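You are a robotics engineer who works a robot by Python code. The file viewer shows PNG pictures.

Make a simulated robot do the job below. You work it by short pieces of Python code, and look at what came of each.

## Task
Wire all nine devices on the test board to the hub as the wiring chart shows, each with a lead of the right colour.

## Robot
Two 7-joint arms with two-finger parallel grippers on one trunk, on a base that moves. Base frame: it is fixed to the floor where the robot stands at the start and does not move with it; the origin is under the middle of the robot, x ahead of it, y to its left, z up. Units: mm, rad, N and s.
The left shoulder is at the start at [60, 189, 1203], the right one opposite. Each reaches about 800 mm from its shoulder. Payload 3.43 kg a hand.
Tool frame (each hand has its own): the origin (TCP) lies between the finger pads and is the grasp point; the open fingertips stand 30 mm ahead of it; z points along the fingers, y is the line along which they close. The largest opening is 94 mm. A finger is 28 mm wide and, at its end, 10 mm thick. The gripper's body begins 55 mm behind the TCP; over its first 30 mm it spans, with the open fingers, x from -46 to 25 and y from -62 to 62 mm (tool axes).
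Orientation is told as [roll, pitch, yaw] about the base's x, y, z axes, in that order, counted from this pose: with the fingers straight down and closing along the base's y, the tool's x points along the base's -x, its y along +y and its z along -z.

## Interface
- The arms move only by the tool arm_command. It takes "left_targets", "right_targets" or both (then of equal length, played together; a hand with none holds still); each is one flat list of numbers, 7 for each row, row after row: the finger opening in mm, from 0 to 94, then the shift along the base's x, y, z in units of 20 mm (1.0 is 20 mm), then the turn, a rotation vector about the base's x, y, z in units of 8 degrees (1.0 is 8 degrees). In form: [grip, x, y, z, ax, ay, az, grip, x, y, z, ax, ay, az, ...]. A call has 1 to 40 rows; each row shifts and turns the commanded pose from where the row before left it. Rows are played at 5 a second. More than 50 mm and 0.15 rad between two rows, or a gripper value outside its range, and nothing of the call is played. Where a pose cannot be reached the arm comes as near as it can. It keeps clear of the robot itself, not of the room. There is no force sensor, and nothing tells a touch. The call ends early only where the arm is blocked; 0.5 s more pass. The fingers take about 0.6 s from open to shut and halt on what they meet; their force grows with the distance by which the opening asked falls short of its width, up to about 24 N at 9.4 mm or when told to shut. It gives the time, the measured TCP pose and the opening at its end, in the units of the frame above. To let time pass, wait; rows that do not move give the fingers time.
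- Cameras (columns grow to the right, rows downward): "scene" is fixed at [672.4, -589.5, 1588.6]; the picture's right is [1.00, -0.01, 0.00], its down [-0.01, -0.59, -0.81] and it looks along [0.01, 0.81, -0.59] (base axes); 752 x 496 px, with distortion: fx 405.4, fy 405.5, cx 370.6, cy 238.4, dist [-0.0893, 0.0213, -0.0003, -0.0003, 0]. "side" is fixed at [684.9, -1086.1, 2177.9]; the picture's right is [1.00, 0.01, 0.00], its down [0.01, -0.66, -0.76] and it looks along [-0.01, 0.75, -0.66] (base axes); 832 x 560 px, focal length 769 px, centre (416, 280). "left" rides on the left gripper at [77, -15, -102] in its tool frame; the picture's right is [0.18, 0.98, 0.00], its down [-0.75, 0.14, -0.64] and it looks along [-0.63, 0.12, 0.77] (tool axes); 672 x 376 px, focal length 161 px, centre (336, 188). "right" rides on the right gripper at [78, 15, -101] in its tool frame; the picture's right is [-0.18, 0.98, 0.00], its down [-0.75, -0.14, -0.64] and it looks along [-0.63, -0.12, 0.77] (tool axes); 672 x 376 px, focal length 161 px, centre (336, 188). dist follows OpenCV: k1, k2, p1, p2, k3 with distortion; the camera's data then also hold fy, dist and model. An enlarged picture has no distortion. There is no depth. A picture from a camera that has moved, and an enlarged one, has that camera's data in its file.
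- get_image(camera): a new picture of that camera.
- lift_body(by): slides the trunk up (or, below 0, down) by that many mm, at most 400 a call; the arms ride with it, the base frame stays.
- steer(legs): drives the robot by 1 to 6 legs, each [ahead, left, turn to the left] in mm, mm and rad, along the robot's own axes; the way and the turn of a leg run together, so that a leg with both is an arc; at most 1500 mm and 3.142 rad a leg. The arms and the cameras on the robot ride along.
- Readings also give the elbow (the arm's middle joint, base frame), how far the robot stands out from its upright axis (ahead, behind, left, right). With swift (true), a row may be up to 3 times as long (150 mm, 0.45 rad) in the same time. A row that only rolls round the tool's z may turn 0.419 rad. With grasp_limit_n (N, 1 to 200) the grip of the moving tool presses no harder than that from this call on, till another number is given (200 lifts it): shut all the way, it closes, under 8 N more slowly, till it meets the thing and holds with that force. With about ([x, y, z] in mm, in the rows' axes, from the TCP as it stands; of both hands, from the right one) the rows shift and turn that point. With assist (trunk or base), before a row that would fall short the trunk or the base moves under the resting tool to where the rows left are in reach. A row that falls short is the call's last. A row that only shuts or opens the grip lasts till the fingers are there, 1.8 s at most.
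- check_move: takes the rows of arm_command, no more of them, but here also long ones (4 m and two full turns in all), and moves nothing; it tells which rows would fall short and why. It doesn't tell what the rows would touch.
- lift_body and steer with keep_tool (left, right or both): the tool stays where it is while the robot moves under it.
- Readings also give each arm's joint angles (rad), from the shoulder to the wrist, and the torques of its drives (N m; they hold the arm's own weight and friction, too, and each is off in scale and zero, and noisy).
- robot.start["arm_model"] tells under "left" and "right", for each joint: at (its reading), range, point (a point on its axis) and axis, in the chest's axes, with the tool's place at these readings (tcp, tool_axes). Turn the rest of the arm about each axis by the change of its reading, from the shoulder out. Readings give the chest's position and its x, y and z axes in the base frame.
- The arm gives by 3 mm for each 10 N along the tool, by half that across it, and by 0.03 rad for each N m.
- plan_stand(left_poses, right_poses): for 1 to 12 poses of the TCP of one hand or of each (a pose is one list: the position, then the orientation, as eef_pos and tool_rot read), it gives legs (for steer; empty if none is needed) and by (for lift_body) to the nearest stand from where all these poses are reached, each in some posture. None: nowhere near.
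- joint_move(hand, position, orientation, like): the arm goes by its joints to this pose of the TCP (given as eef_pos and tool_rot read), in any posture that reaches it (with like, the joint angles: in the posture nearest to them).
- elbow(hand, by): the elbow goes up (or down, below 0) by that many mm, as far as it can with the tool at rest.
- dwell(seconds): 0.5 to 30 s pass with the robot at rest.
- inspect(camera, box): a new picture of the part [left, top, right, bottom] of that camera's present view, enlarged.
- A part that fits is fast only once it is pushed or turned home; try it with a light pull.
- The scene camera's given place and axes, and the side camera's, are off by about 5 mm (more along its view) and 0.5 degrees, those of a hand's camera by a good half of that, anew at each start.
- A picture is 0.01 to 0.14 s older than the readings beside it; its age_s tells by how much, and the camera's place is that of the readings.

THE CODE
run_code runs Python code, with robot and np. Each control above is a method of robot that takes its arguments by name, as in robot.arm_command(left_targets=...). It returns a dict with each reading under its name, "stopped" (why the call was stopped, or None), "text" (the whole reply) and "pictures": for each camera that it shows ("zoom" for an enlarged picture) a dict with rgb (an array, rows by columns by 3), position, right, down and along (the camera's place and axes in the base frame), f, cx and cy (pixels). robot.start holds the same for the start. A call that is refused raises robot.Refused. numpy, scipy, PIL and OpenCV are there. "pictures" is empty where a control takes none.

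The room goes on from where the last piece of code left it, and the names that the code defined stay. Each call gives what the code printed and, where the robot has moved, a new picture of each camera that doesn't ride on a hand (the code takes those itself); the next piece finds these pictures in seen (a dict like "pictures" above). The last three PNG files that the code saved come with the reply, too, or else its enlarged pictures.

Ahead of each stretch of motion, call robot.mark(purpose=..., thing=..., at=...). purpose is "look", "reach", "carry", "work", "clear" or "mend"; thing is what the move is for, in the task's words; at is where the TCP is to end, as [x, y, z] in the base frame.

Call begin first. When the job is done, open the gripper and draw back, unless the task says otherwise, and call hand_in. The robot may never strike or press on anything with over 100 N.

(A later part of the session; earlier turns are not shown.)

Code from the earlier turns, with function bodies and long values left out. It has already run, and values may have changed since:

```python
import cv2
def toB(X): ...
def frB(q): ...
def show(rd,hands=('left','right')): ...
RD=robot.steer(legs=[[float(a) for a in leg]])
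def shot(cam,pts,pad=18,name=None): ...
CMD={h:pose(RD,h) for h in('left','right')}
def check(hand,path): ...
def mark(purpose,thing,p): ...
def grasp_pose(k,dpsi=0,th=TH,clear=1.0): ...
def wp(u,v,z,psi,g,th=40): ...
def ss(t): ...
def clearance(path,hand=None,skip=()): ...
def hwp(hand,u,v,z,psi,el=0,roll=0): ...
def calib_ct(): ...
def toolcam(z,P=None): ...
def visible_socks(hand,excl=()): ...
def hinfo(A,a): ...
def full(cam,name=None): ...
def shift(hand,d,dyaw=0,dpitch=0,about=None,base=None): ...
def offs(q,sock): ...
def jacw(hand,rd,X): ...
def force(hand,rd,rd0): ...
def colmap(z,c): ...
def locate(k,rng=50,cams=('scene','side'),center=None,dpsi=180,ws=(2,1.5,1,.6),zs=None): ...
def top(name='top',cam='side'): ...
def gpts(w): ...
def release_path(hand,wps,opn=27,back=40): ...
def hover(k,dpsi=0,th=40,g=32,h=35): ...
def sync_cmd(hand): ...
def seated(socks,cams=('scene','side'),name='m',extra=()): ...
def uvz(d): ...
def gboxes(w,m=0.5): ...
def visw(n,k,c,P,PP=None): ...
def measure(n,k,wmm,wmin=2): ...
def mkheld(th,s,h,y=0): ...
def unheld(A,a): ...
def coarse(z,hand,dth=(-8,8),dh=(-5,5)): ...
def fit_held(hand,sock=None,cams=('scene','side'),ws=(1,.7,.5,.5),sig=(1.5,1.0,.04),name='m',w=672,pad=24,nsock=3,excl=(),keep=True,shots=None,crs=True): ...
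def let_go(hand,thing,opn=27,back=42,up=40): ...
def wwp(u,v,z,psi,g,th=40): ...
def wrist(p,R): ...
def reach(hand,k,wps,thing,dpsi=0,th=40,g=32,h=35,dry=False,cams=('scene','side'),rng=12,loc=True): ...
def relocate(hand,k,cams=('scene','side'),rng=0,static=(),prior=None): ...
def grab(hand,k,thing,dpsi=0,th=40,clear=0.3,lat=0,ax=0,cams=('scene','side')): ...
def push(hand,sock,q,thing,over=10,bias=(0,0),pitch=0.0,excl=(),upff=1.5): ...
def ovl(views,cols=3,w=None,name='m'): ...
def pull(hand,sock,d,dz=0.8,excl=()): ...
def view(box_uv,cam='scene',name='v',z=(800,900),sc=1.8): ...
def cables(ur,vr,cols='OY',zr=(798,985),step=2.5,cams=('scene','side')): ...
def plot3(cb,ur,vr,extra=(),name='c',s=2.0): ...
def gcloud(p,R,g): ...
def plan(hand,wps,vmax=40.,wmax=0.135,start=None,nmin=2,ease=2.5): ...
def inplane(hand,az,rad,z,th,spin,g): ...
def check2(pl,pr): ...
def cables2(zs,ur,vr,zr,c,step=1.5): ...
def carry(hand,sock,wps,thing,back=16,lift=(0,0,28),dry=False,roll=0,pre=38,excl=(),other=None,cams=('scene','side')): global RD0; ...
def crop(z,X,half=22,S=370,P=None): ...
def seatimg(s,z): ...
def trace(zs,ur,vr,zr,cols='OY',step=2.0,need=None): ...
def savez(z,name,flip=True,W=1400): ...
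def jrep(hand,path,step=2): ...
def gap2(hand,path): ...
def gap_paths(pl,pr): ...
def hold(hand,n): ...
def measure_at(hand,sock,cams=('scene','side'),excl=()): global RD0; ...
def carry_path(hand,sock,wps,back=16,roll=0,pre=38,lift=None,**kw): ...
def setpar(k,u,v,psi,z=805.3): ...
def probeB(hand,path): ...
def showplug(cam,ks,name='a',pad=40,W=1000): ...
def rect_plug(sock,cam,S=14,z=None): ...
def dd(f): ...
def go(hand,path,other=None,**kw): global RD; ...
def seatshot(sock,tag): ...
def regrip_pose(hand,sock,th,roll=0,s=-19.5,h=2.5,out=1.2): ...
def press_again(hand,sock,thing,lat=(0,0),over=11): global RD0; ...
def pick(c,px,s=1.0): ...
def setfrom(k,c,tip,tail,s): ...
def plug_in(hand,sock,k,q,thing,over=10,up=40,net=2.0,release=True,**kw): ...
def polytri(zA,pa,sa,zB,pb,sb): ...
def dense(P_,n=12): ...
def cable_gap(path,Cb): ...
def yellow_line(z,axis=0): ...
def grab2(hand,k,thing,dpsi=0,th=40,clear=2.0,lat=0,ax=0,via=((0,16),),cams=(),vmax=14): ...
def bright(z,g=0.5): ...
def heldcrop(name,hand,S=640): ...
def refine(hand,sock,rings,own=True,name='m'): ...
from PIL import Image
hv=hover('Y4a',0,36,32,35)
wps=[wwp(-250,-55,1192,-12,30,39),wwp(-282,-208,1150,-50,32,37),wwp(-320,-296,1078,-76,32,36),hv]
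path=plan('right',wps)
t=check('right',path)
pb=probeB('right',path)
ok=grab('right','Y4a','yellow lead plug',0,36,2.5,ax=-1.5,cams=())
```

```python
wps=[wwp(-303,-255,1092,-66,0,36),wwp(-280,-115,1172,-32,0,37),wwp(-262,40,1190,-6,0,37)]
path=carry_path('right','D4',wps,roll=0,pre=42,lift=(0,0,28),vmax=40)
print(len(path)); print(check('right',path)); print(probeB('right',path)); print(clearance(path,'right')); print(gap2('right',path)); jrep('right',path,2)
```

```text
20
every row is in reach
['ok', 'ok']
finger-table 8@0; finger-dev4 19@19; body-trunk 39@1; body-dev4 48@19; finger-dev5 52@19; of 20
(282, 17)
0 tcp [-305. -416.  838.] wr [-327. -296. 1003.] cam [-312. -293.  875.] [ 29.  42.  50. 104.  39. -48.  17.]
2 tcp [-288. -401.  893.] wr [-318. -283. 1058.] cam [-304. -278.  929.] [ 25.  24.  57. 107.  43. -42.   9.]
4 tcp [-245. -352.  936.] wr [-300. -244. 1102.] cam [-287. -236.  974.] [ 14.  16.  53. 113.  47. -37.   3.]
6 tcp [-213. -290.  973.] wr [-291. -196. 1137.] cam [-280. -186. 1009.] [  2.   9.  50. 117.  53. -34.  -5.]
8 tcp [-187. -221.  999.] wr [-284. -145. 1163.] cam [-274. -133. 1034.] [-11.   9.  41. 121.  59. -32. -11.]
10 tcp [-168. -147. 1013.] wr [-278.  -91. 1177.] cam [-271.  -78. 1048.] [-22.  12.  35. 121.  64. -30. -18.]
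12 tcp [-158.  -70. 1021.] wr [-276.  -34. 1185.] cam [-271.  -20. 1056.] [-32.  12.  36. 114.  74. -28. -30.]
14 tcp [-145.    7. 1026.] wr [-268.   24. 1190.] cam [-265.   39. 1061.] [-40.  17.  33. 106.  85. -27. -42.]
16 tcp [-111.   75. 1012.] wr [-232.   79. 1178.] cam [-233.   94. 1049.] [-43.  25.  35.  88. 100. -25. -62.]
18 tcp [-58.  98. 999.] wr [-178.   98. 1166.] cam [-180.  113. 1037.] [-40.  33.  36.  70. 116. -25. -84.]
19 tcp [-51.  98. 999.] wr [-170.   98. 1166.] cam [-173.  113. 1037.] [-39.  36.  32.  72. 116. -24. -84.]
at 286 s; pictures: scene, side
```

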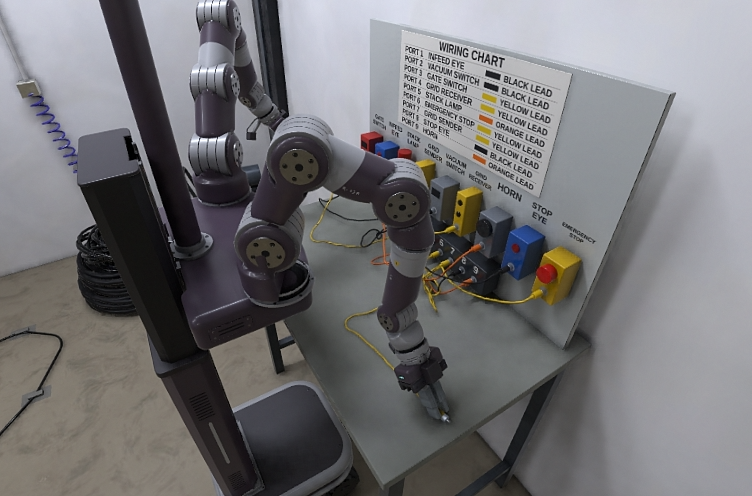

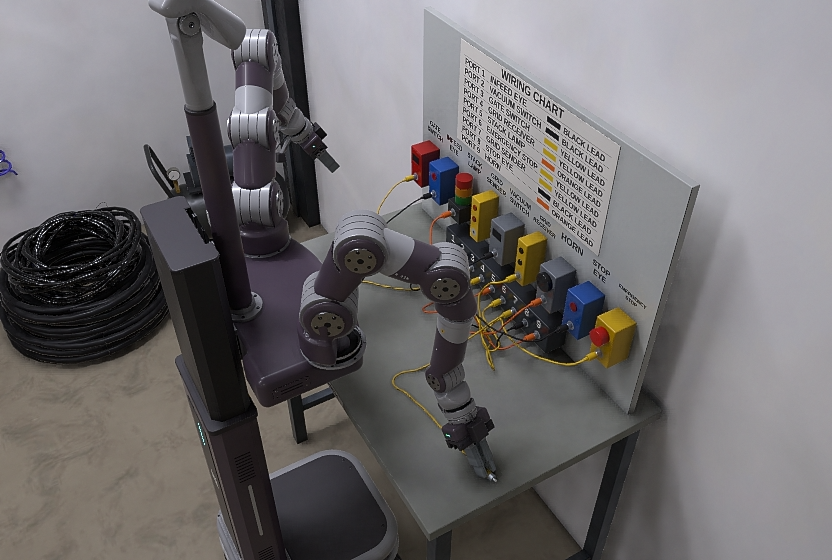

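```python
mark('carry','yellow lead plug to the grid sender',path[-1][0])
ok=go('right',path)
if ok:
    q=measure_at('right','D4')
    q=refine('right','D4',['D3','D5','P2','P4'])
    full('right','f')
```

```text
right 20 rows t=290.2 at [-49.5  95.6 998. ] err [ 1.2 -2.  -1.2] rot [ 0.   0.3 -0.1] grip 13.3 q [-39.  47.  10.  88. 105. -22. -73.] chest 1202
coarse 5.08 theta 36.6 h 2.71
fit: r744/H86:43,1.0 s745/H86:14,0.3 d746/H86:17,0.5
held: theta 36.3 s_tip -17.6 h_tip 2.5 y 0.2 yaw -0.4 | was theta 35.6 s_tip -17.3 h_tip 3.0 y 0.5 yaw 0.3 | sd [0.4 0.7 0.5] [0.4 0.5] cam [-1.2  0.2  1.1] [-0.3 -0.6 -0. ] tool-read [-0.1  1.   0.5]
collar from D4: u -14.7 v -1.38 z -0.65; yaw -0.8 pitch -0.9
track [ 1.1 -1.  -0.8]
fit: r744/H86:42,0.8 s745/H86:14,0.3 d746/H86:17,0.5 r747/D3:29,0.3 r748/D5:29,0.4 r749/P2:29,0.3 r750/P4:29,0.2 r744/D4:10,0.5
theta 36.2 s_tip -18.0 h_tip 2.7 y 0.2 yaw -0.4 sd [0.3 0.2 0.3] collar from D4: u -14.7 v -1.12 z -0.79; yaw -0.8 pitch -0.8
at 290 s; pictures: scene, side, m.png, f.png
```

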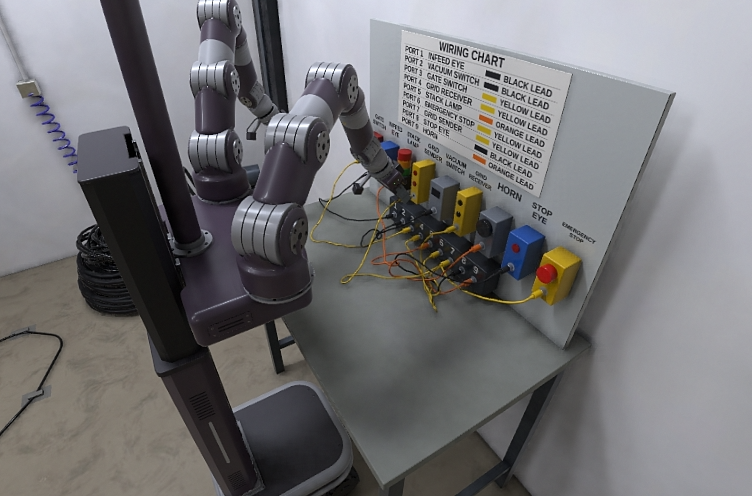

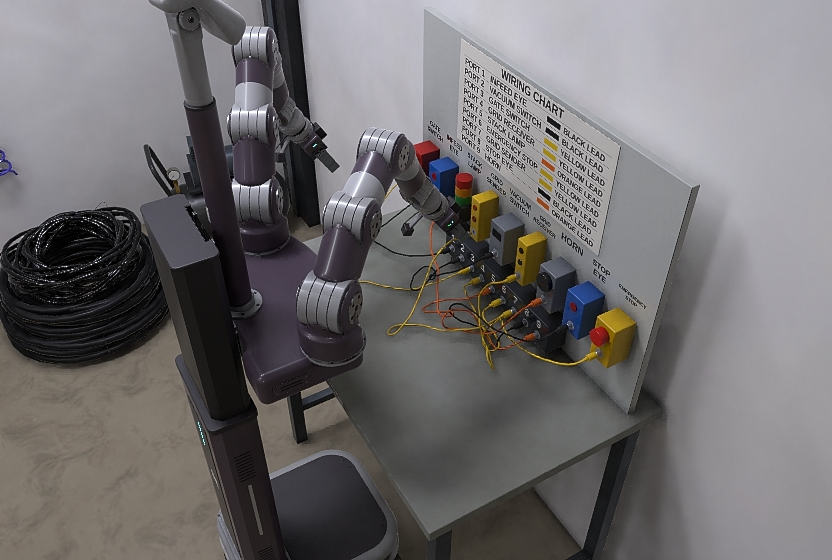

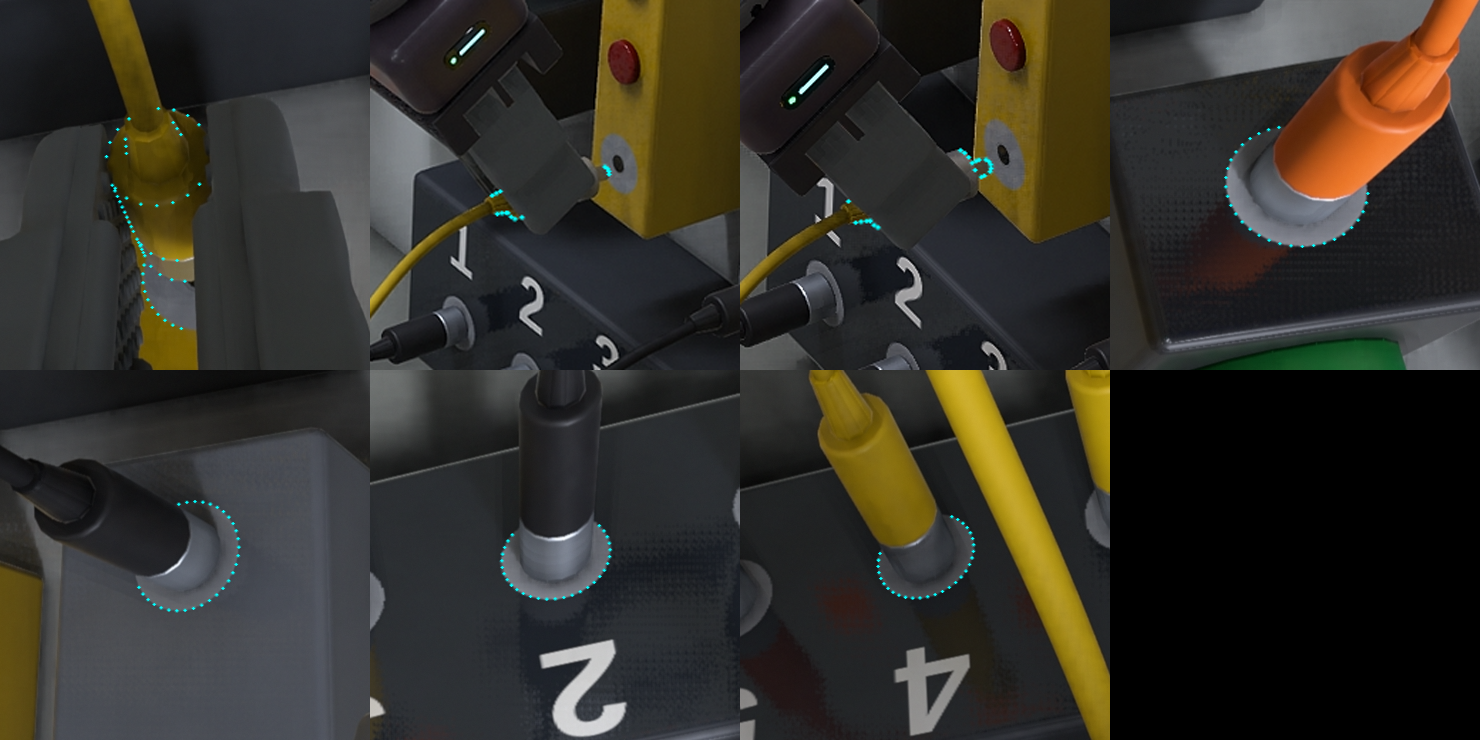

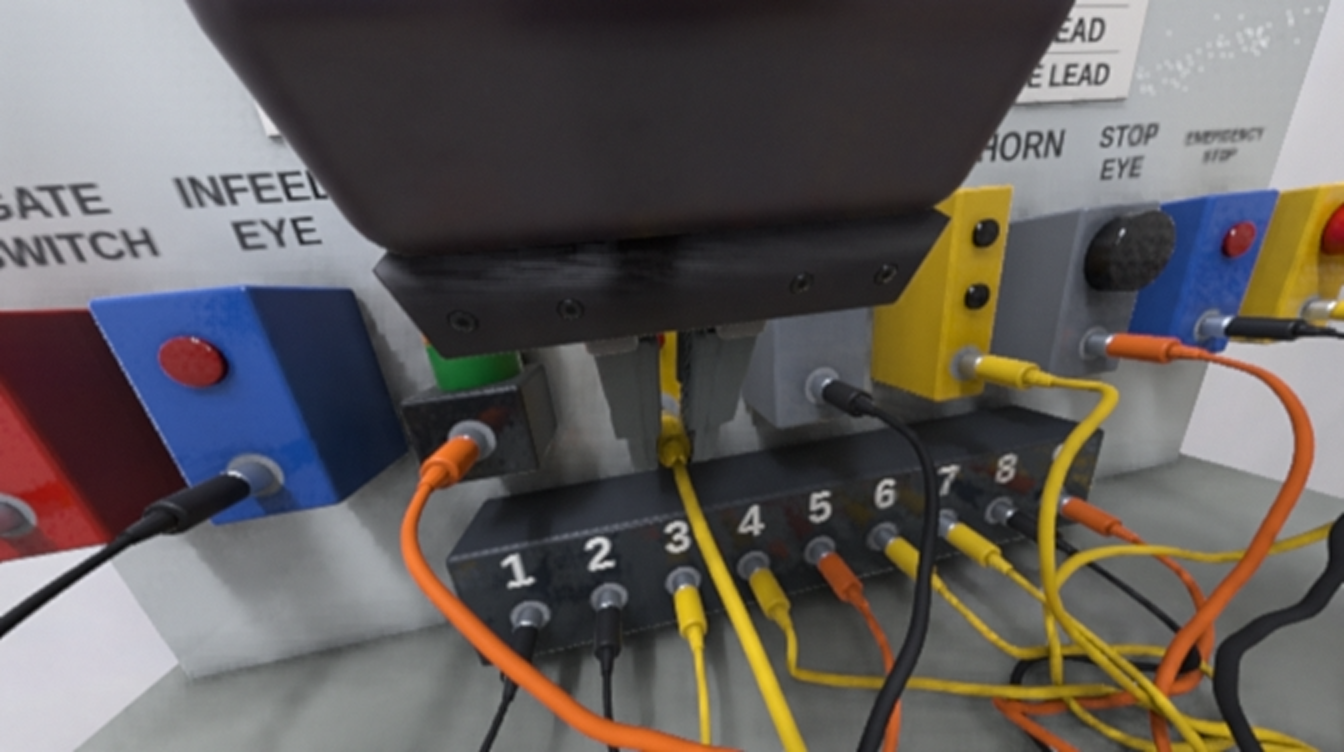

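```python
ok=plug_in('right','D4','Y4a',q,'yellow lead plug',over=10,up=40)
print(ok)
Image.fromarray(seatshot('D4','')).save('s.png')
```

```text
right 8 rows t=292.0 at [ -34.9   97.9 1000.3] err [-8.6 -0.3 -0. ] rot [-0.6  0.7 -0.1] grip 13.3 q [-37.  50.   7.  86. 110. -22. -80.] chest 1201
force [19.6 -0.1  1.5]
coarse 5.33 theta 38.2 h 2.92
fit: r751/H87:43,0.7 s752/H87:16,0.3 d753/H87:12,0.6
held: theta 37.6 s_tip -17.7 h_tip 2.8 y 0.2 yaw -0.4 | was theta 36.2 s_tip -18.0 h_tip 2.7 y 0.2 yaw -0.4 | sd [0.3 0.7 0.6] [0.4 0.6] cam [ 0.6 -0.8 -0.7] [ 0.5  0.3 -0. ] tool-read [ 0.  -0.7 -0.1]
collar from D4: u -0.0 v -0.28 z 0.31; yaw 0.1 pitch -2.2
right 3 rows t=293.0 at [ -35.4   97.5 1000. ] err [ 2.9 -0.7  0.5] rot [ 0.2 -0.1 -0.4] grip 13.3 q [-38.  48.   9.  86. 104. -22. -73.] chest 1202
pull force [-4.8  3.7  0.1] hand moved [-0.6 -0.4 -0.3]
coarse 5.14 theta 37.6 h 2.82
fit: r754/H88:43,0.7
held: theta 37.4 s_tip -17.7 h_tip 2.8 y 0.3 yaw -0.1 | was theta 37.6 s_tip -17.7 h_tip 2.8 y 0.2 yaw -0.4 | sd [1.  0.8 0.8] [0.4 0.6] cam [-0.1  0.8  0.3] [-0.4 -0.   0. ] tool-read [-0.4  0.2 -0.6]
collar from D4: u -0.4 v 0.25 z 0.37; yaw 0.1 pitch -0.7
right 4 rows t=294.5 at [ -71.8   98.4 1027.4] err [-1.2  0.2  0.9] rot [ 0.1  0.1 -0.2] grip 27.7 q [-41.  41.  11.  93. 103. -23. -70.] chest 1203
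True
at 294 s; pictures: scene, side, p.png, s.png
```

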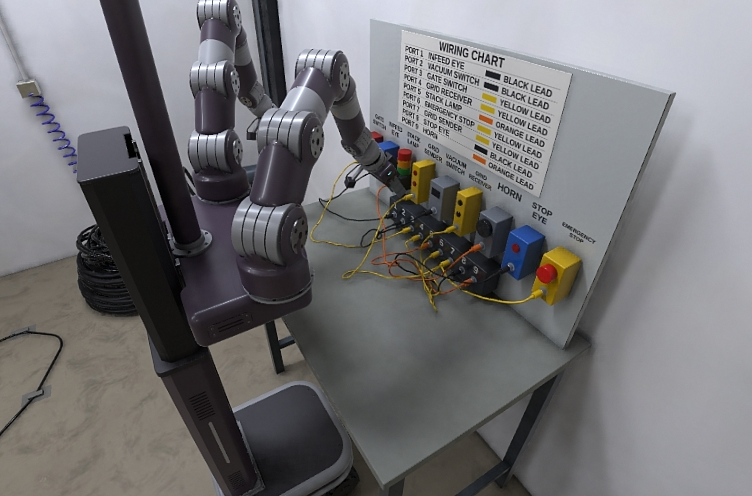

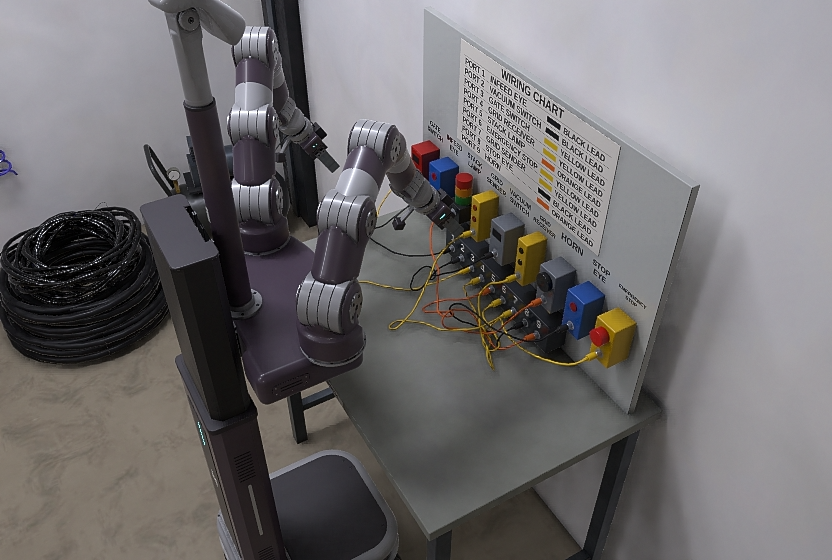

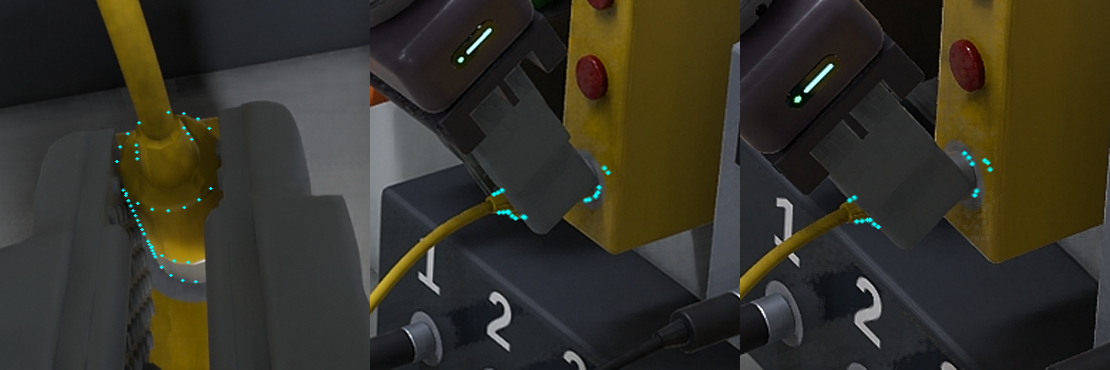

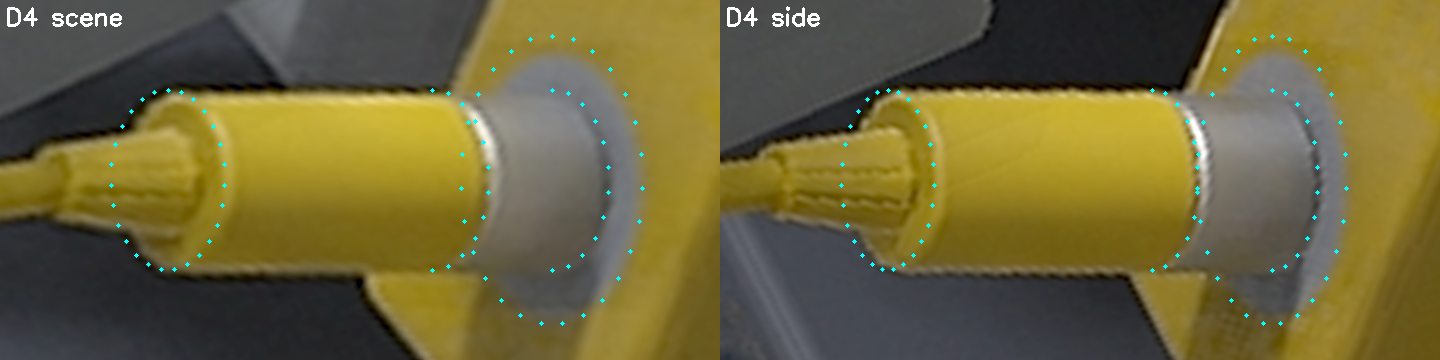

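```python
path=plan('right',[wp(-180,90,1075,0,45,36)])
t=check('right',path); print(t,clearance(path,'right'),gap2('right',path))
if 'every row' in t:
    mark('clear','yellow lead plug',path[-1][0])
    go('right',path)
rows=[]
for s in ['P%d'%i for i in range(1,10)]:
    rows.append(seatshot(s,''))
def mosaic(rows,name,ncol=2,sc=0.55):
    rs=[cv2.resize(r_,None,fx=sc,fy=sc,interpolation=cv2.INTER_AREA) for r_ in rows]
    while len(rs)%ncol: rs.append(np.zeros_like(rs[0]))
    Image.fromarray(np.vstack([np.hstack(rs[i:i+ncol]) for i in range(0,len(rs),ncol)])).save(name+'.png')
mosaic(rows,'hub')
rows=[seatshot('D%d'%i,'') for i in range(1,10)]
mosaic(rows,'dev')
full('right','f');
```

```text
every row is in reach finger-plugD4 30@0; finger-dev4 44@0; finger-dev5 61@0; finger-dev3 61@0; body-trunk 69@5; of 6 (276, 3)
right 6 rows t=296.3 at [-181.    92.  1078.1] err [-1.   2.   3.1] rot [-0.   0.1 -0. ] grip 45.1 q [-52.  22.  15. 111. 104. -28. -60.] chest 1203
at 296 s; pictures: scene, side, hub.png, dev.png, f.png
```

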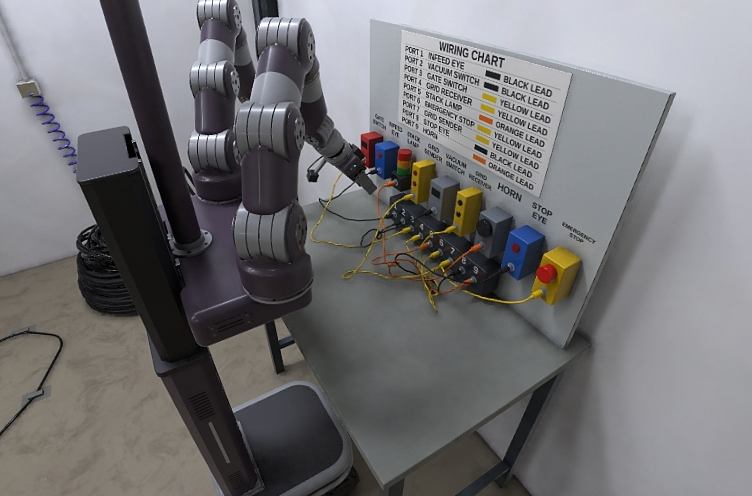

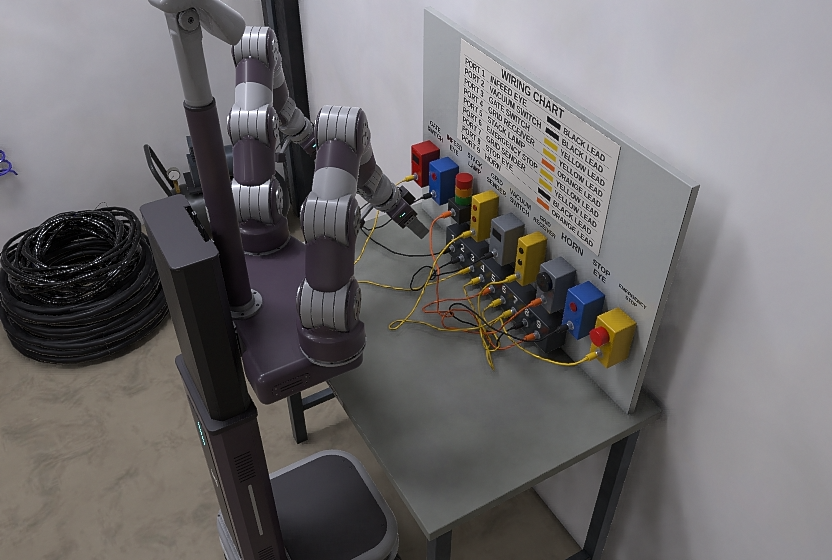

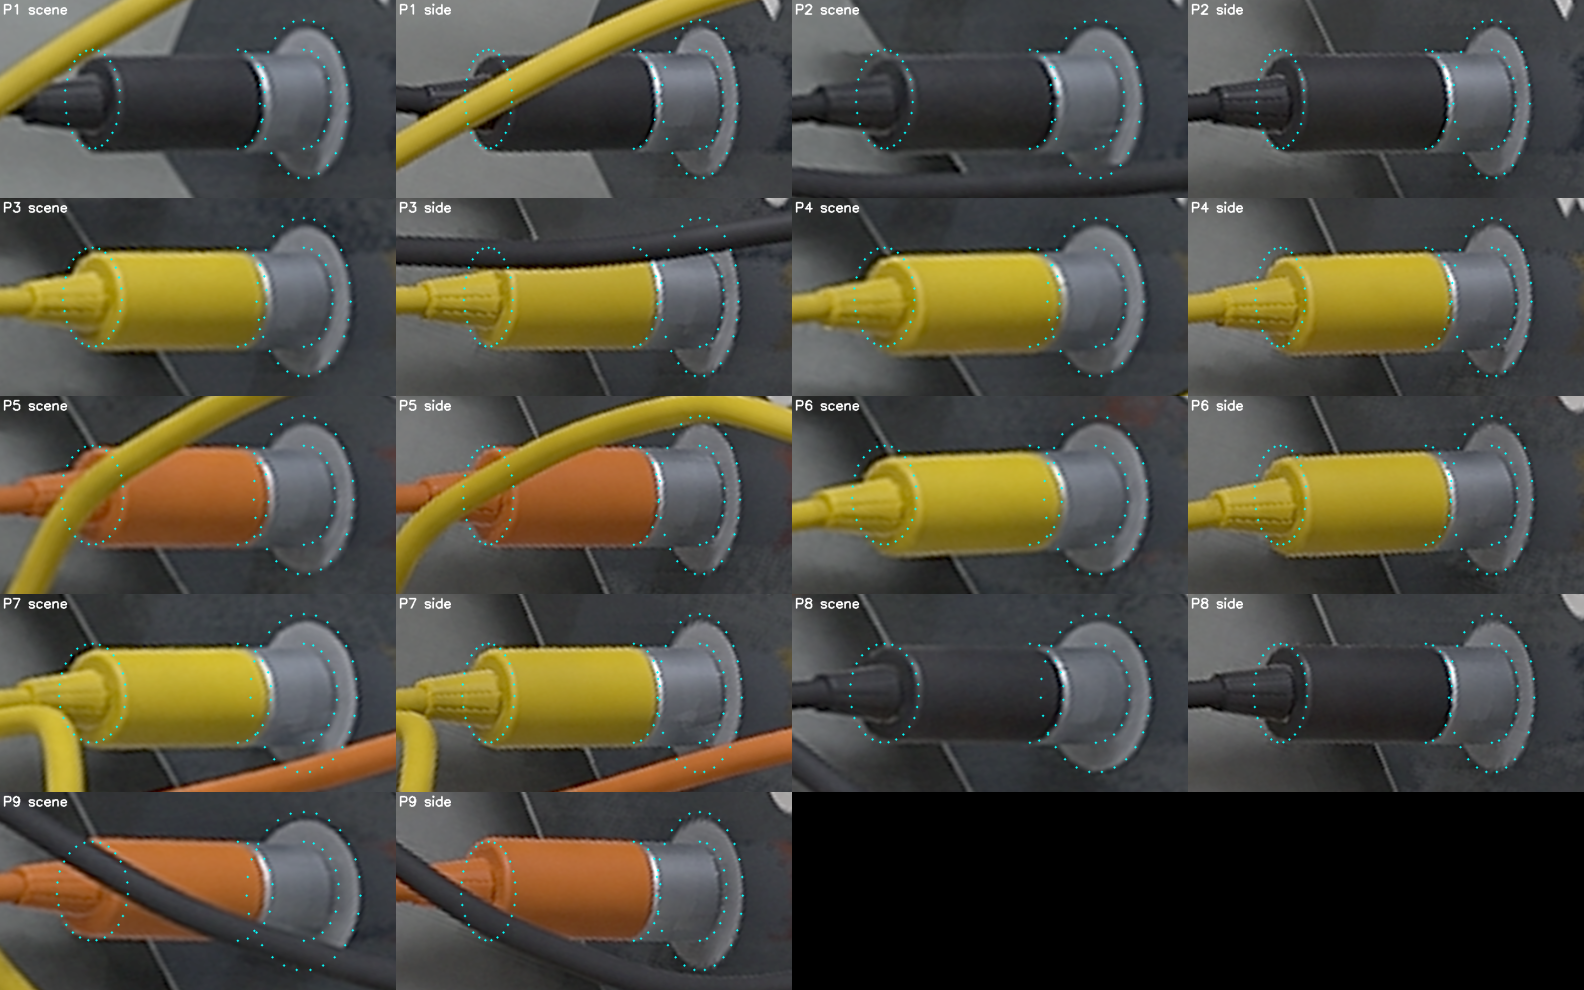

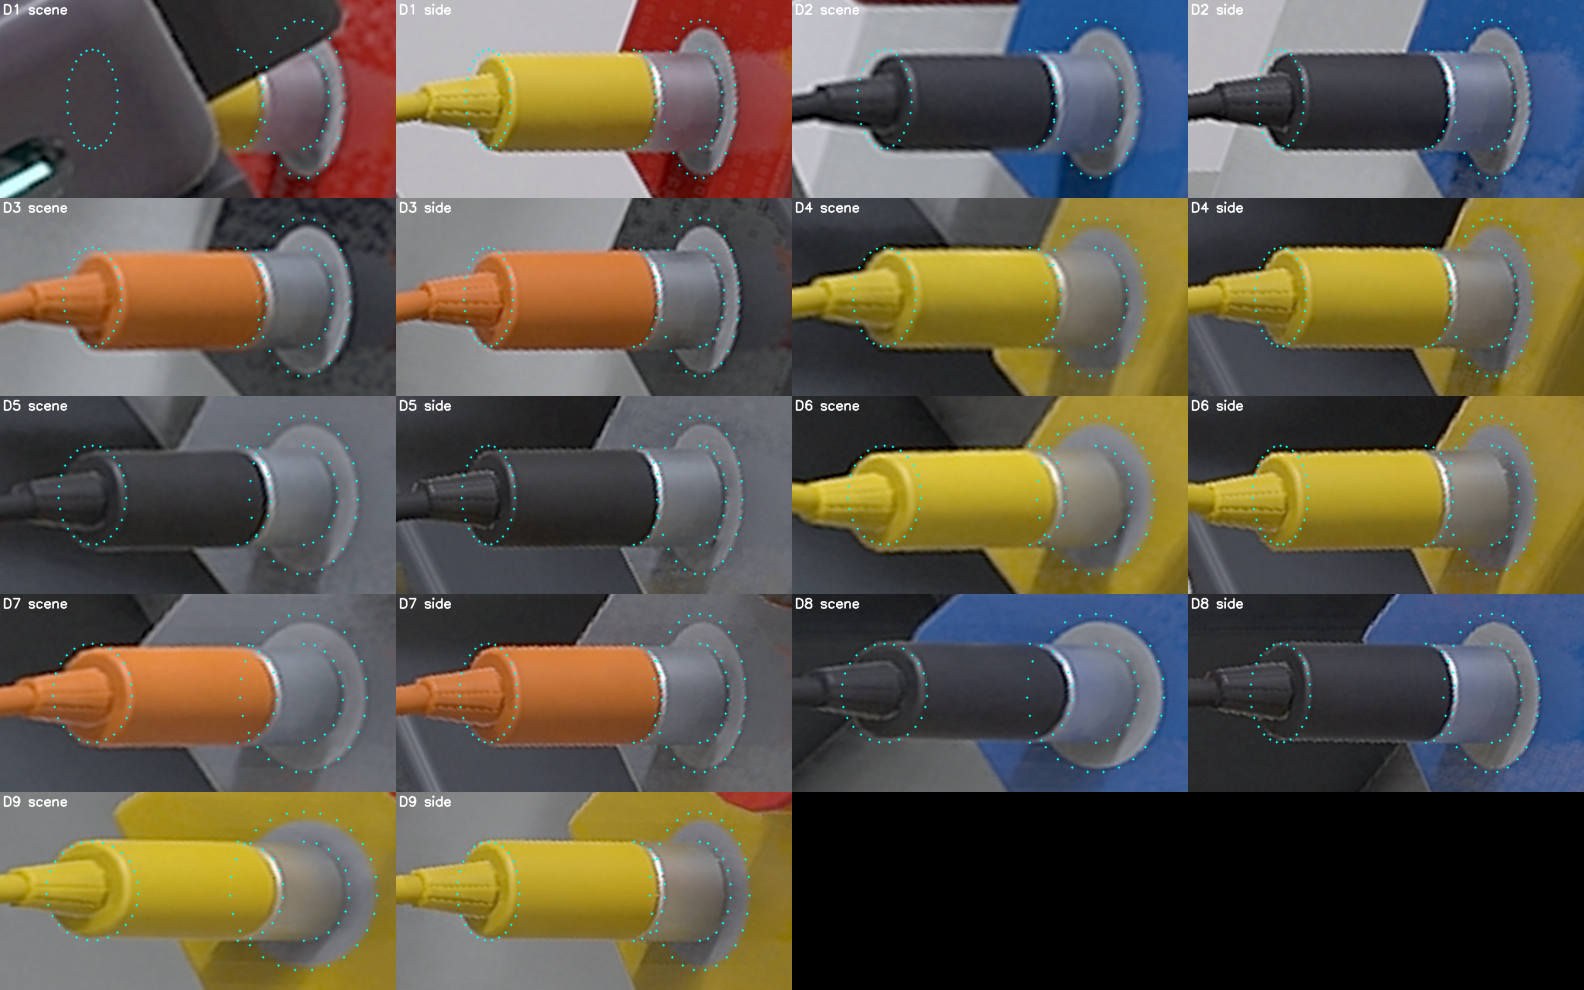

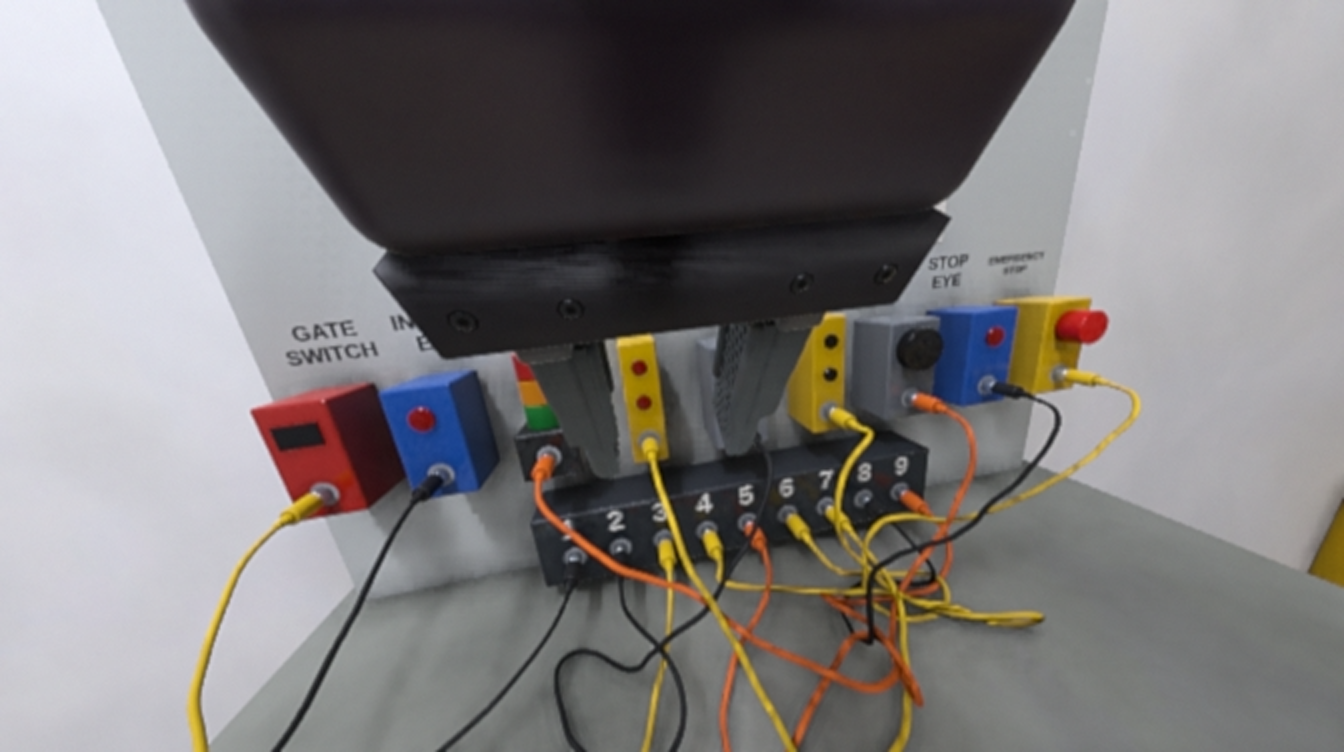

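```python
try:
    seated(['D4','D5','D6','D7','D8','D9','P4','P6','P7','P8','P9'])
except Exception as e: print('err',e)
def big(cam,name,box,sc=2.0,gam=0.7):
    pts=frB(np.array([[u,v,z] for u in box[0] for v in box[1] for z in box[2]],float))
    zz=shot(cam,pts,pad=5)
    g=(255*(zz['rgb']/255.)**gam).astype(np.uint8)
    if cam in('left','right'): g=g[::-1,::-1]
    Image.fromarray(cv2.resize(np.ascontiguousarray(g),None,fx=sc,fy=sc,interpolation=cv2.INTER_CUBIC)).save(name+'.png')
big('scene','a',((-190,-10),(-230,60),(800,930)))
big('side','b',((-190,-10),(-230,60),(800,930)),sc=1.8)
r=robot.inspect(camera='right',box=[672-535,0,672-335,376-240])
g=(255*(r['pictures']['zoom']['rgb'][::-1,::-1]/255.)**0.7).astype(np.uint8)
Image.fromarray(cv2.resize(np.ascontiguousarray(g),None,fx=2.3,fy=2.3,interpolation=cv2.INTER_CUBIC)).save('c.png')
```

```text
fit: s793/S_D4:68,0.2 d794/S_D4:68,0.4
D4 collar offset [0.2 0.  0. ] yaw,pitch [-1.   0.5]
fit: s795/S_D5:64,0.4 d796/S_D5:66,0.4
D5 collar offset [ 0.1 -0.  -0.1] yaw,pitch [-1.6  2.1]
fit: s797/S_D6:72,0.2 d798/S_D6:70,0.3
D6 collar offset [-1.4 -0.1 -0.1] yaw,pitch [0.7 1.1]
fit: s799/S_D7:69,0.4 d800/S_D7:68,0.5
D7 collar offset [0.1 0.  0. ] yaw,pitch [-0.2  1.3]
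fit: s801/S_D8:71,0.5 d802/S_D8:68,0.3
D8 collar offset [0.2 0.1 0. ] yaw,pitch [-2.4  1.6]
fit: s803/S_D9:70,0.4 d804/S_D9:73,0.4
D9 collar offset [-0.7  0.1 -0. ] yaw,pitch [-1.5  0.2]
fit: s805/S_P4:69,0.4 d806/S_P4:71,0.4
P4 collar offset [ 0.2 -0.1 -0.1] yaw,pitch [1.2 1.1]
fit: s807/S_P6:69,0.4 d808/S_P6:69,0.4
P6 collar offset [ 0.1 -0.2 -0.2] yaw,pitch [0.9 2.5]
fit: s809/S_P7:69,0.3 d810/S_P7:67,0.5
P7 collar offset [-0.1 -0.1 -0.1] yaw,pitch [-0.5  1.5]
fit: s811/S_P8:65,0.4 d812/S_P8:70,0.3
P8 collar offset [ 0.3 -0.  -0. ] yaw,pitch [-1.8  0.8]
fit: s813/S_P9:63,0.4 d814/S_P9:59,0.4
P9 collar offset [-1.  0.  0.] yaw,pitch [-1.5 -0.7]
at 296 s; pictures: a.png, b.png, c.png
```

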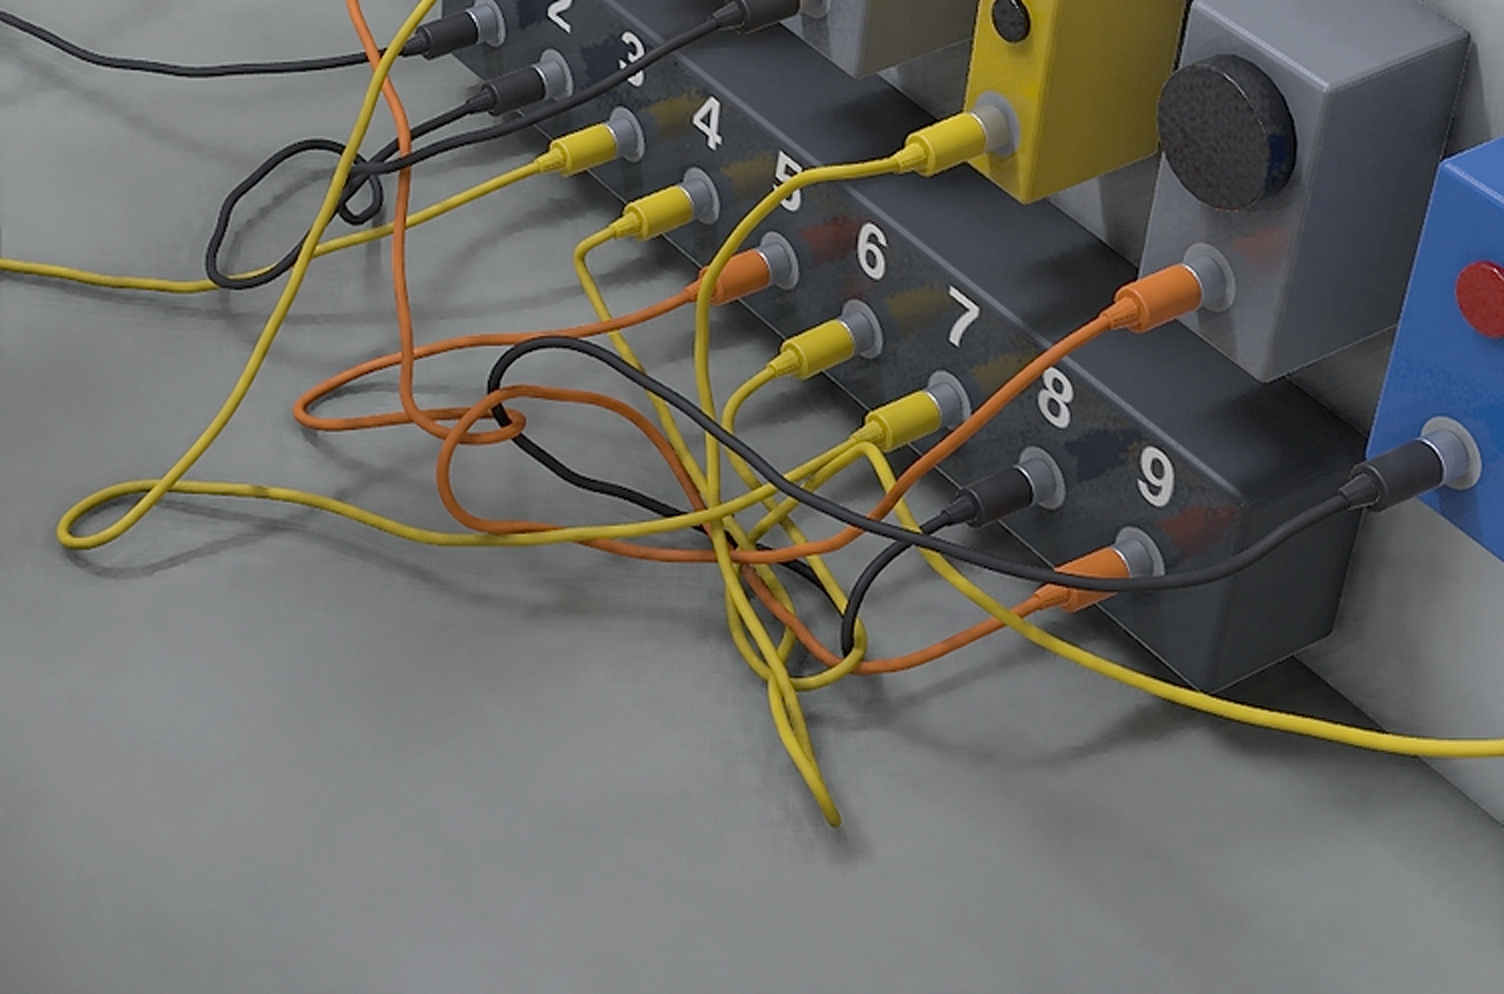

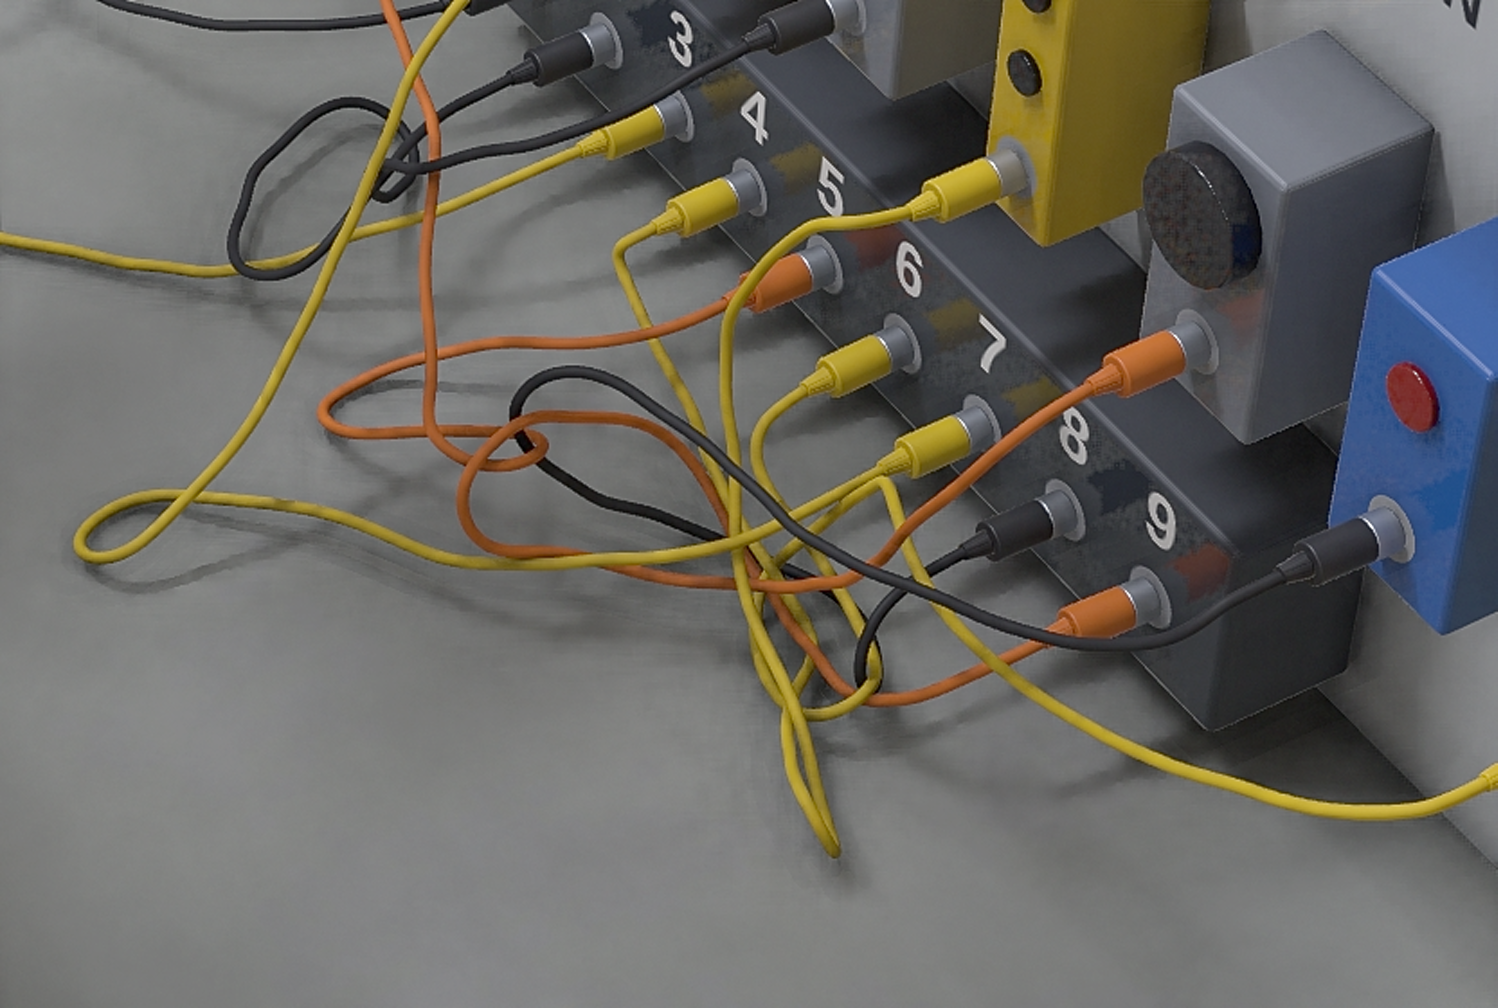

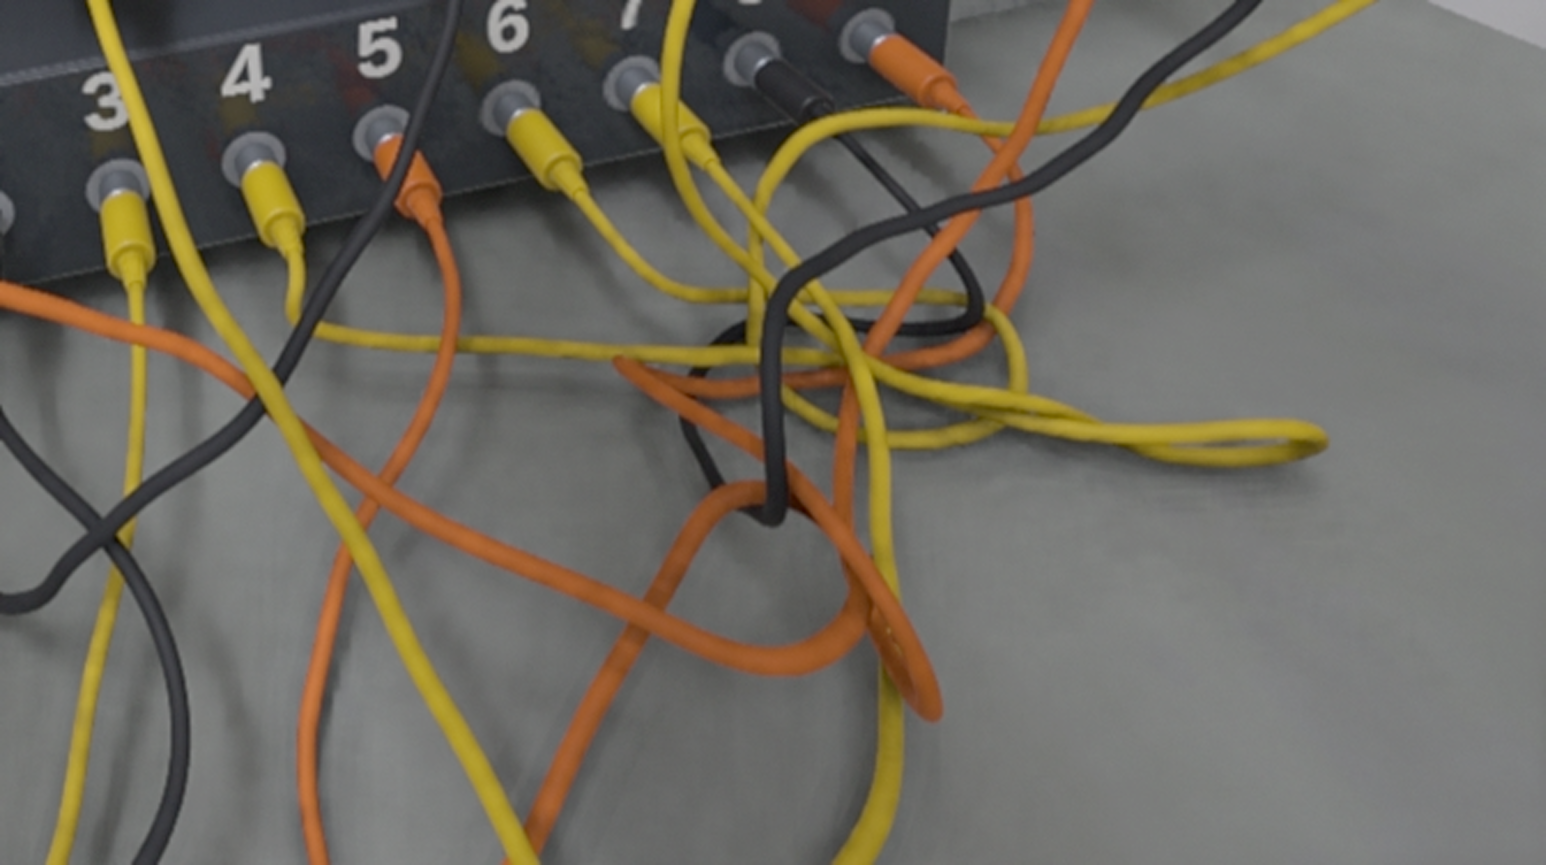

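```python
r=robot.inspect(camera='scene',box=[355,20,635,330])
Image.fromarray(cv2.resize(r['pictures']['zoom']['rgb'],None,fx=2,fy=2,interpolation=cv2.INTER_CUBIC)).save('a.png')
r=robot.inspect(camera='side',box=[340,120,650,385])
Image.fromarray(cv2.resize(r['pictures']['zoom']['rgb'],None,fx=1.8,fy=1.8,interpolation=cv2.INTER_CUBIC)).save('b.png')
full('left','l')
show(RD)
seated(['D1','D2','D3','P1','P2','P3','P5'])
```

```text
t 296.3 stopped None base [352.9, 94.7, 0.542] chest z 1203.0
  left B [-233.9  469.  1066. ] rpy [  0.1 -31.9   0.1] grip 44.1 q [  57.   29.   -2.  126. -106.  -28.   55.]
  right B [-181.    92.  1078.1] rpy [  0.1 -35.9  -0.1] grip 45.1 q [-52.  22.  15. 111. 104. -28. -60.]
fit: s817/S_D1:10,0.2 d818/S_D1:70,0.4
D1 collar offset [ 0.2 -0.  -0. ] yaw,pitch [-0.4  1.4]
fit: s819/S_D2:67,0.4 d820/S_D2:69,0.3
D2 collar offset [ 0.3 -0.   0. ] yaw,pitch [-0.6  0.8]
fit: s821/S_D3:70,0.3 d822/S_D3:70,0.3
D3 collar offset [ 0.1 -0.  -0. ] yaw,pitch [-0.5  1.3]
fit: s823/S_P1:67,0.5 d824/S_P1:65,0.4
P1 collar offset [0.1 0.  0. ] yaw,pitch [-0.5  1.6]
fit: s825/S_P2:68,0.5 d826/S_P2:68,0.4
P2 collar offset [0.1 0.  0. ] yaw,pitch [-1.1  1.8]
fit: s827/S_P3:67,0.1 d828/S_P3:59,0.3
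P3 collar offset [ 0.  -0.1 -0.1] yaw,pitch [-0.5  0.7]
fit: s829/S_P5:66,0.4 d830/S_P5:68,0.4
P5 collar offset [ 0.  -0.1 -0.1] yaw,pitch [ 0.1 -0. ]
at 296 s; pictures: b.png, l.png, m.png
```

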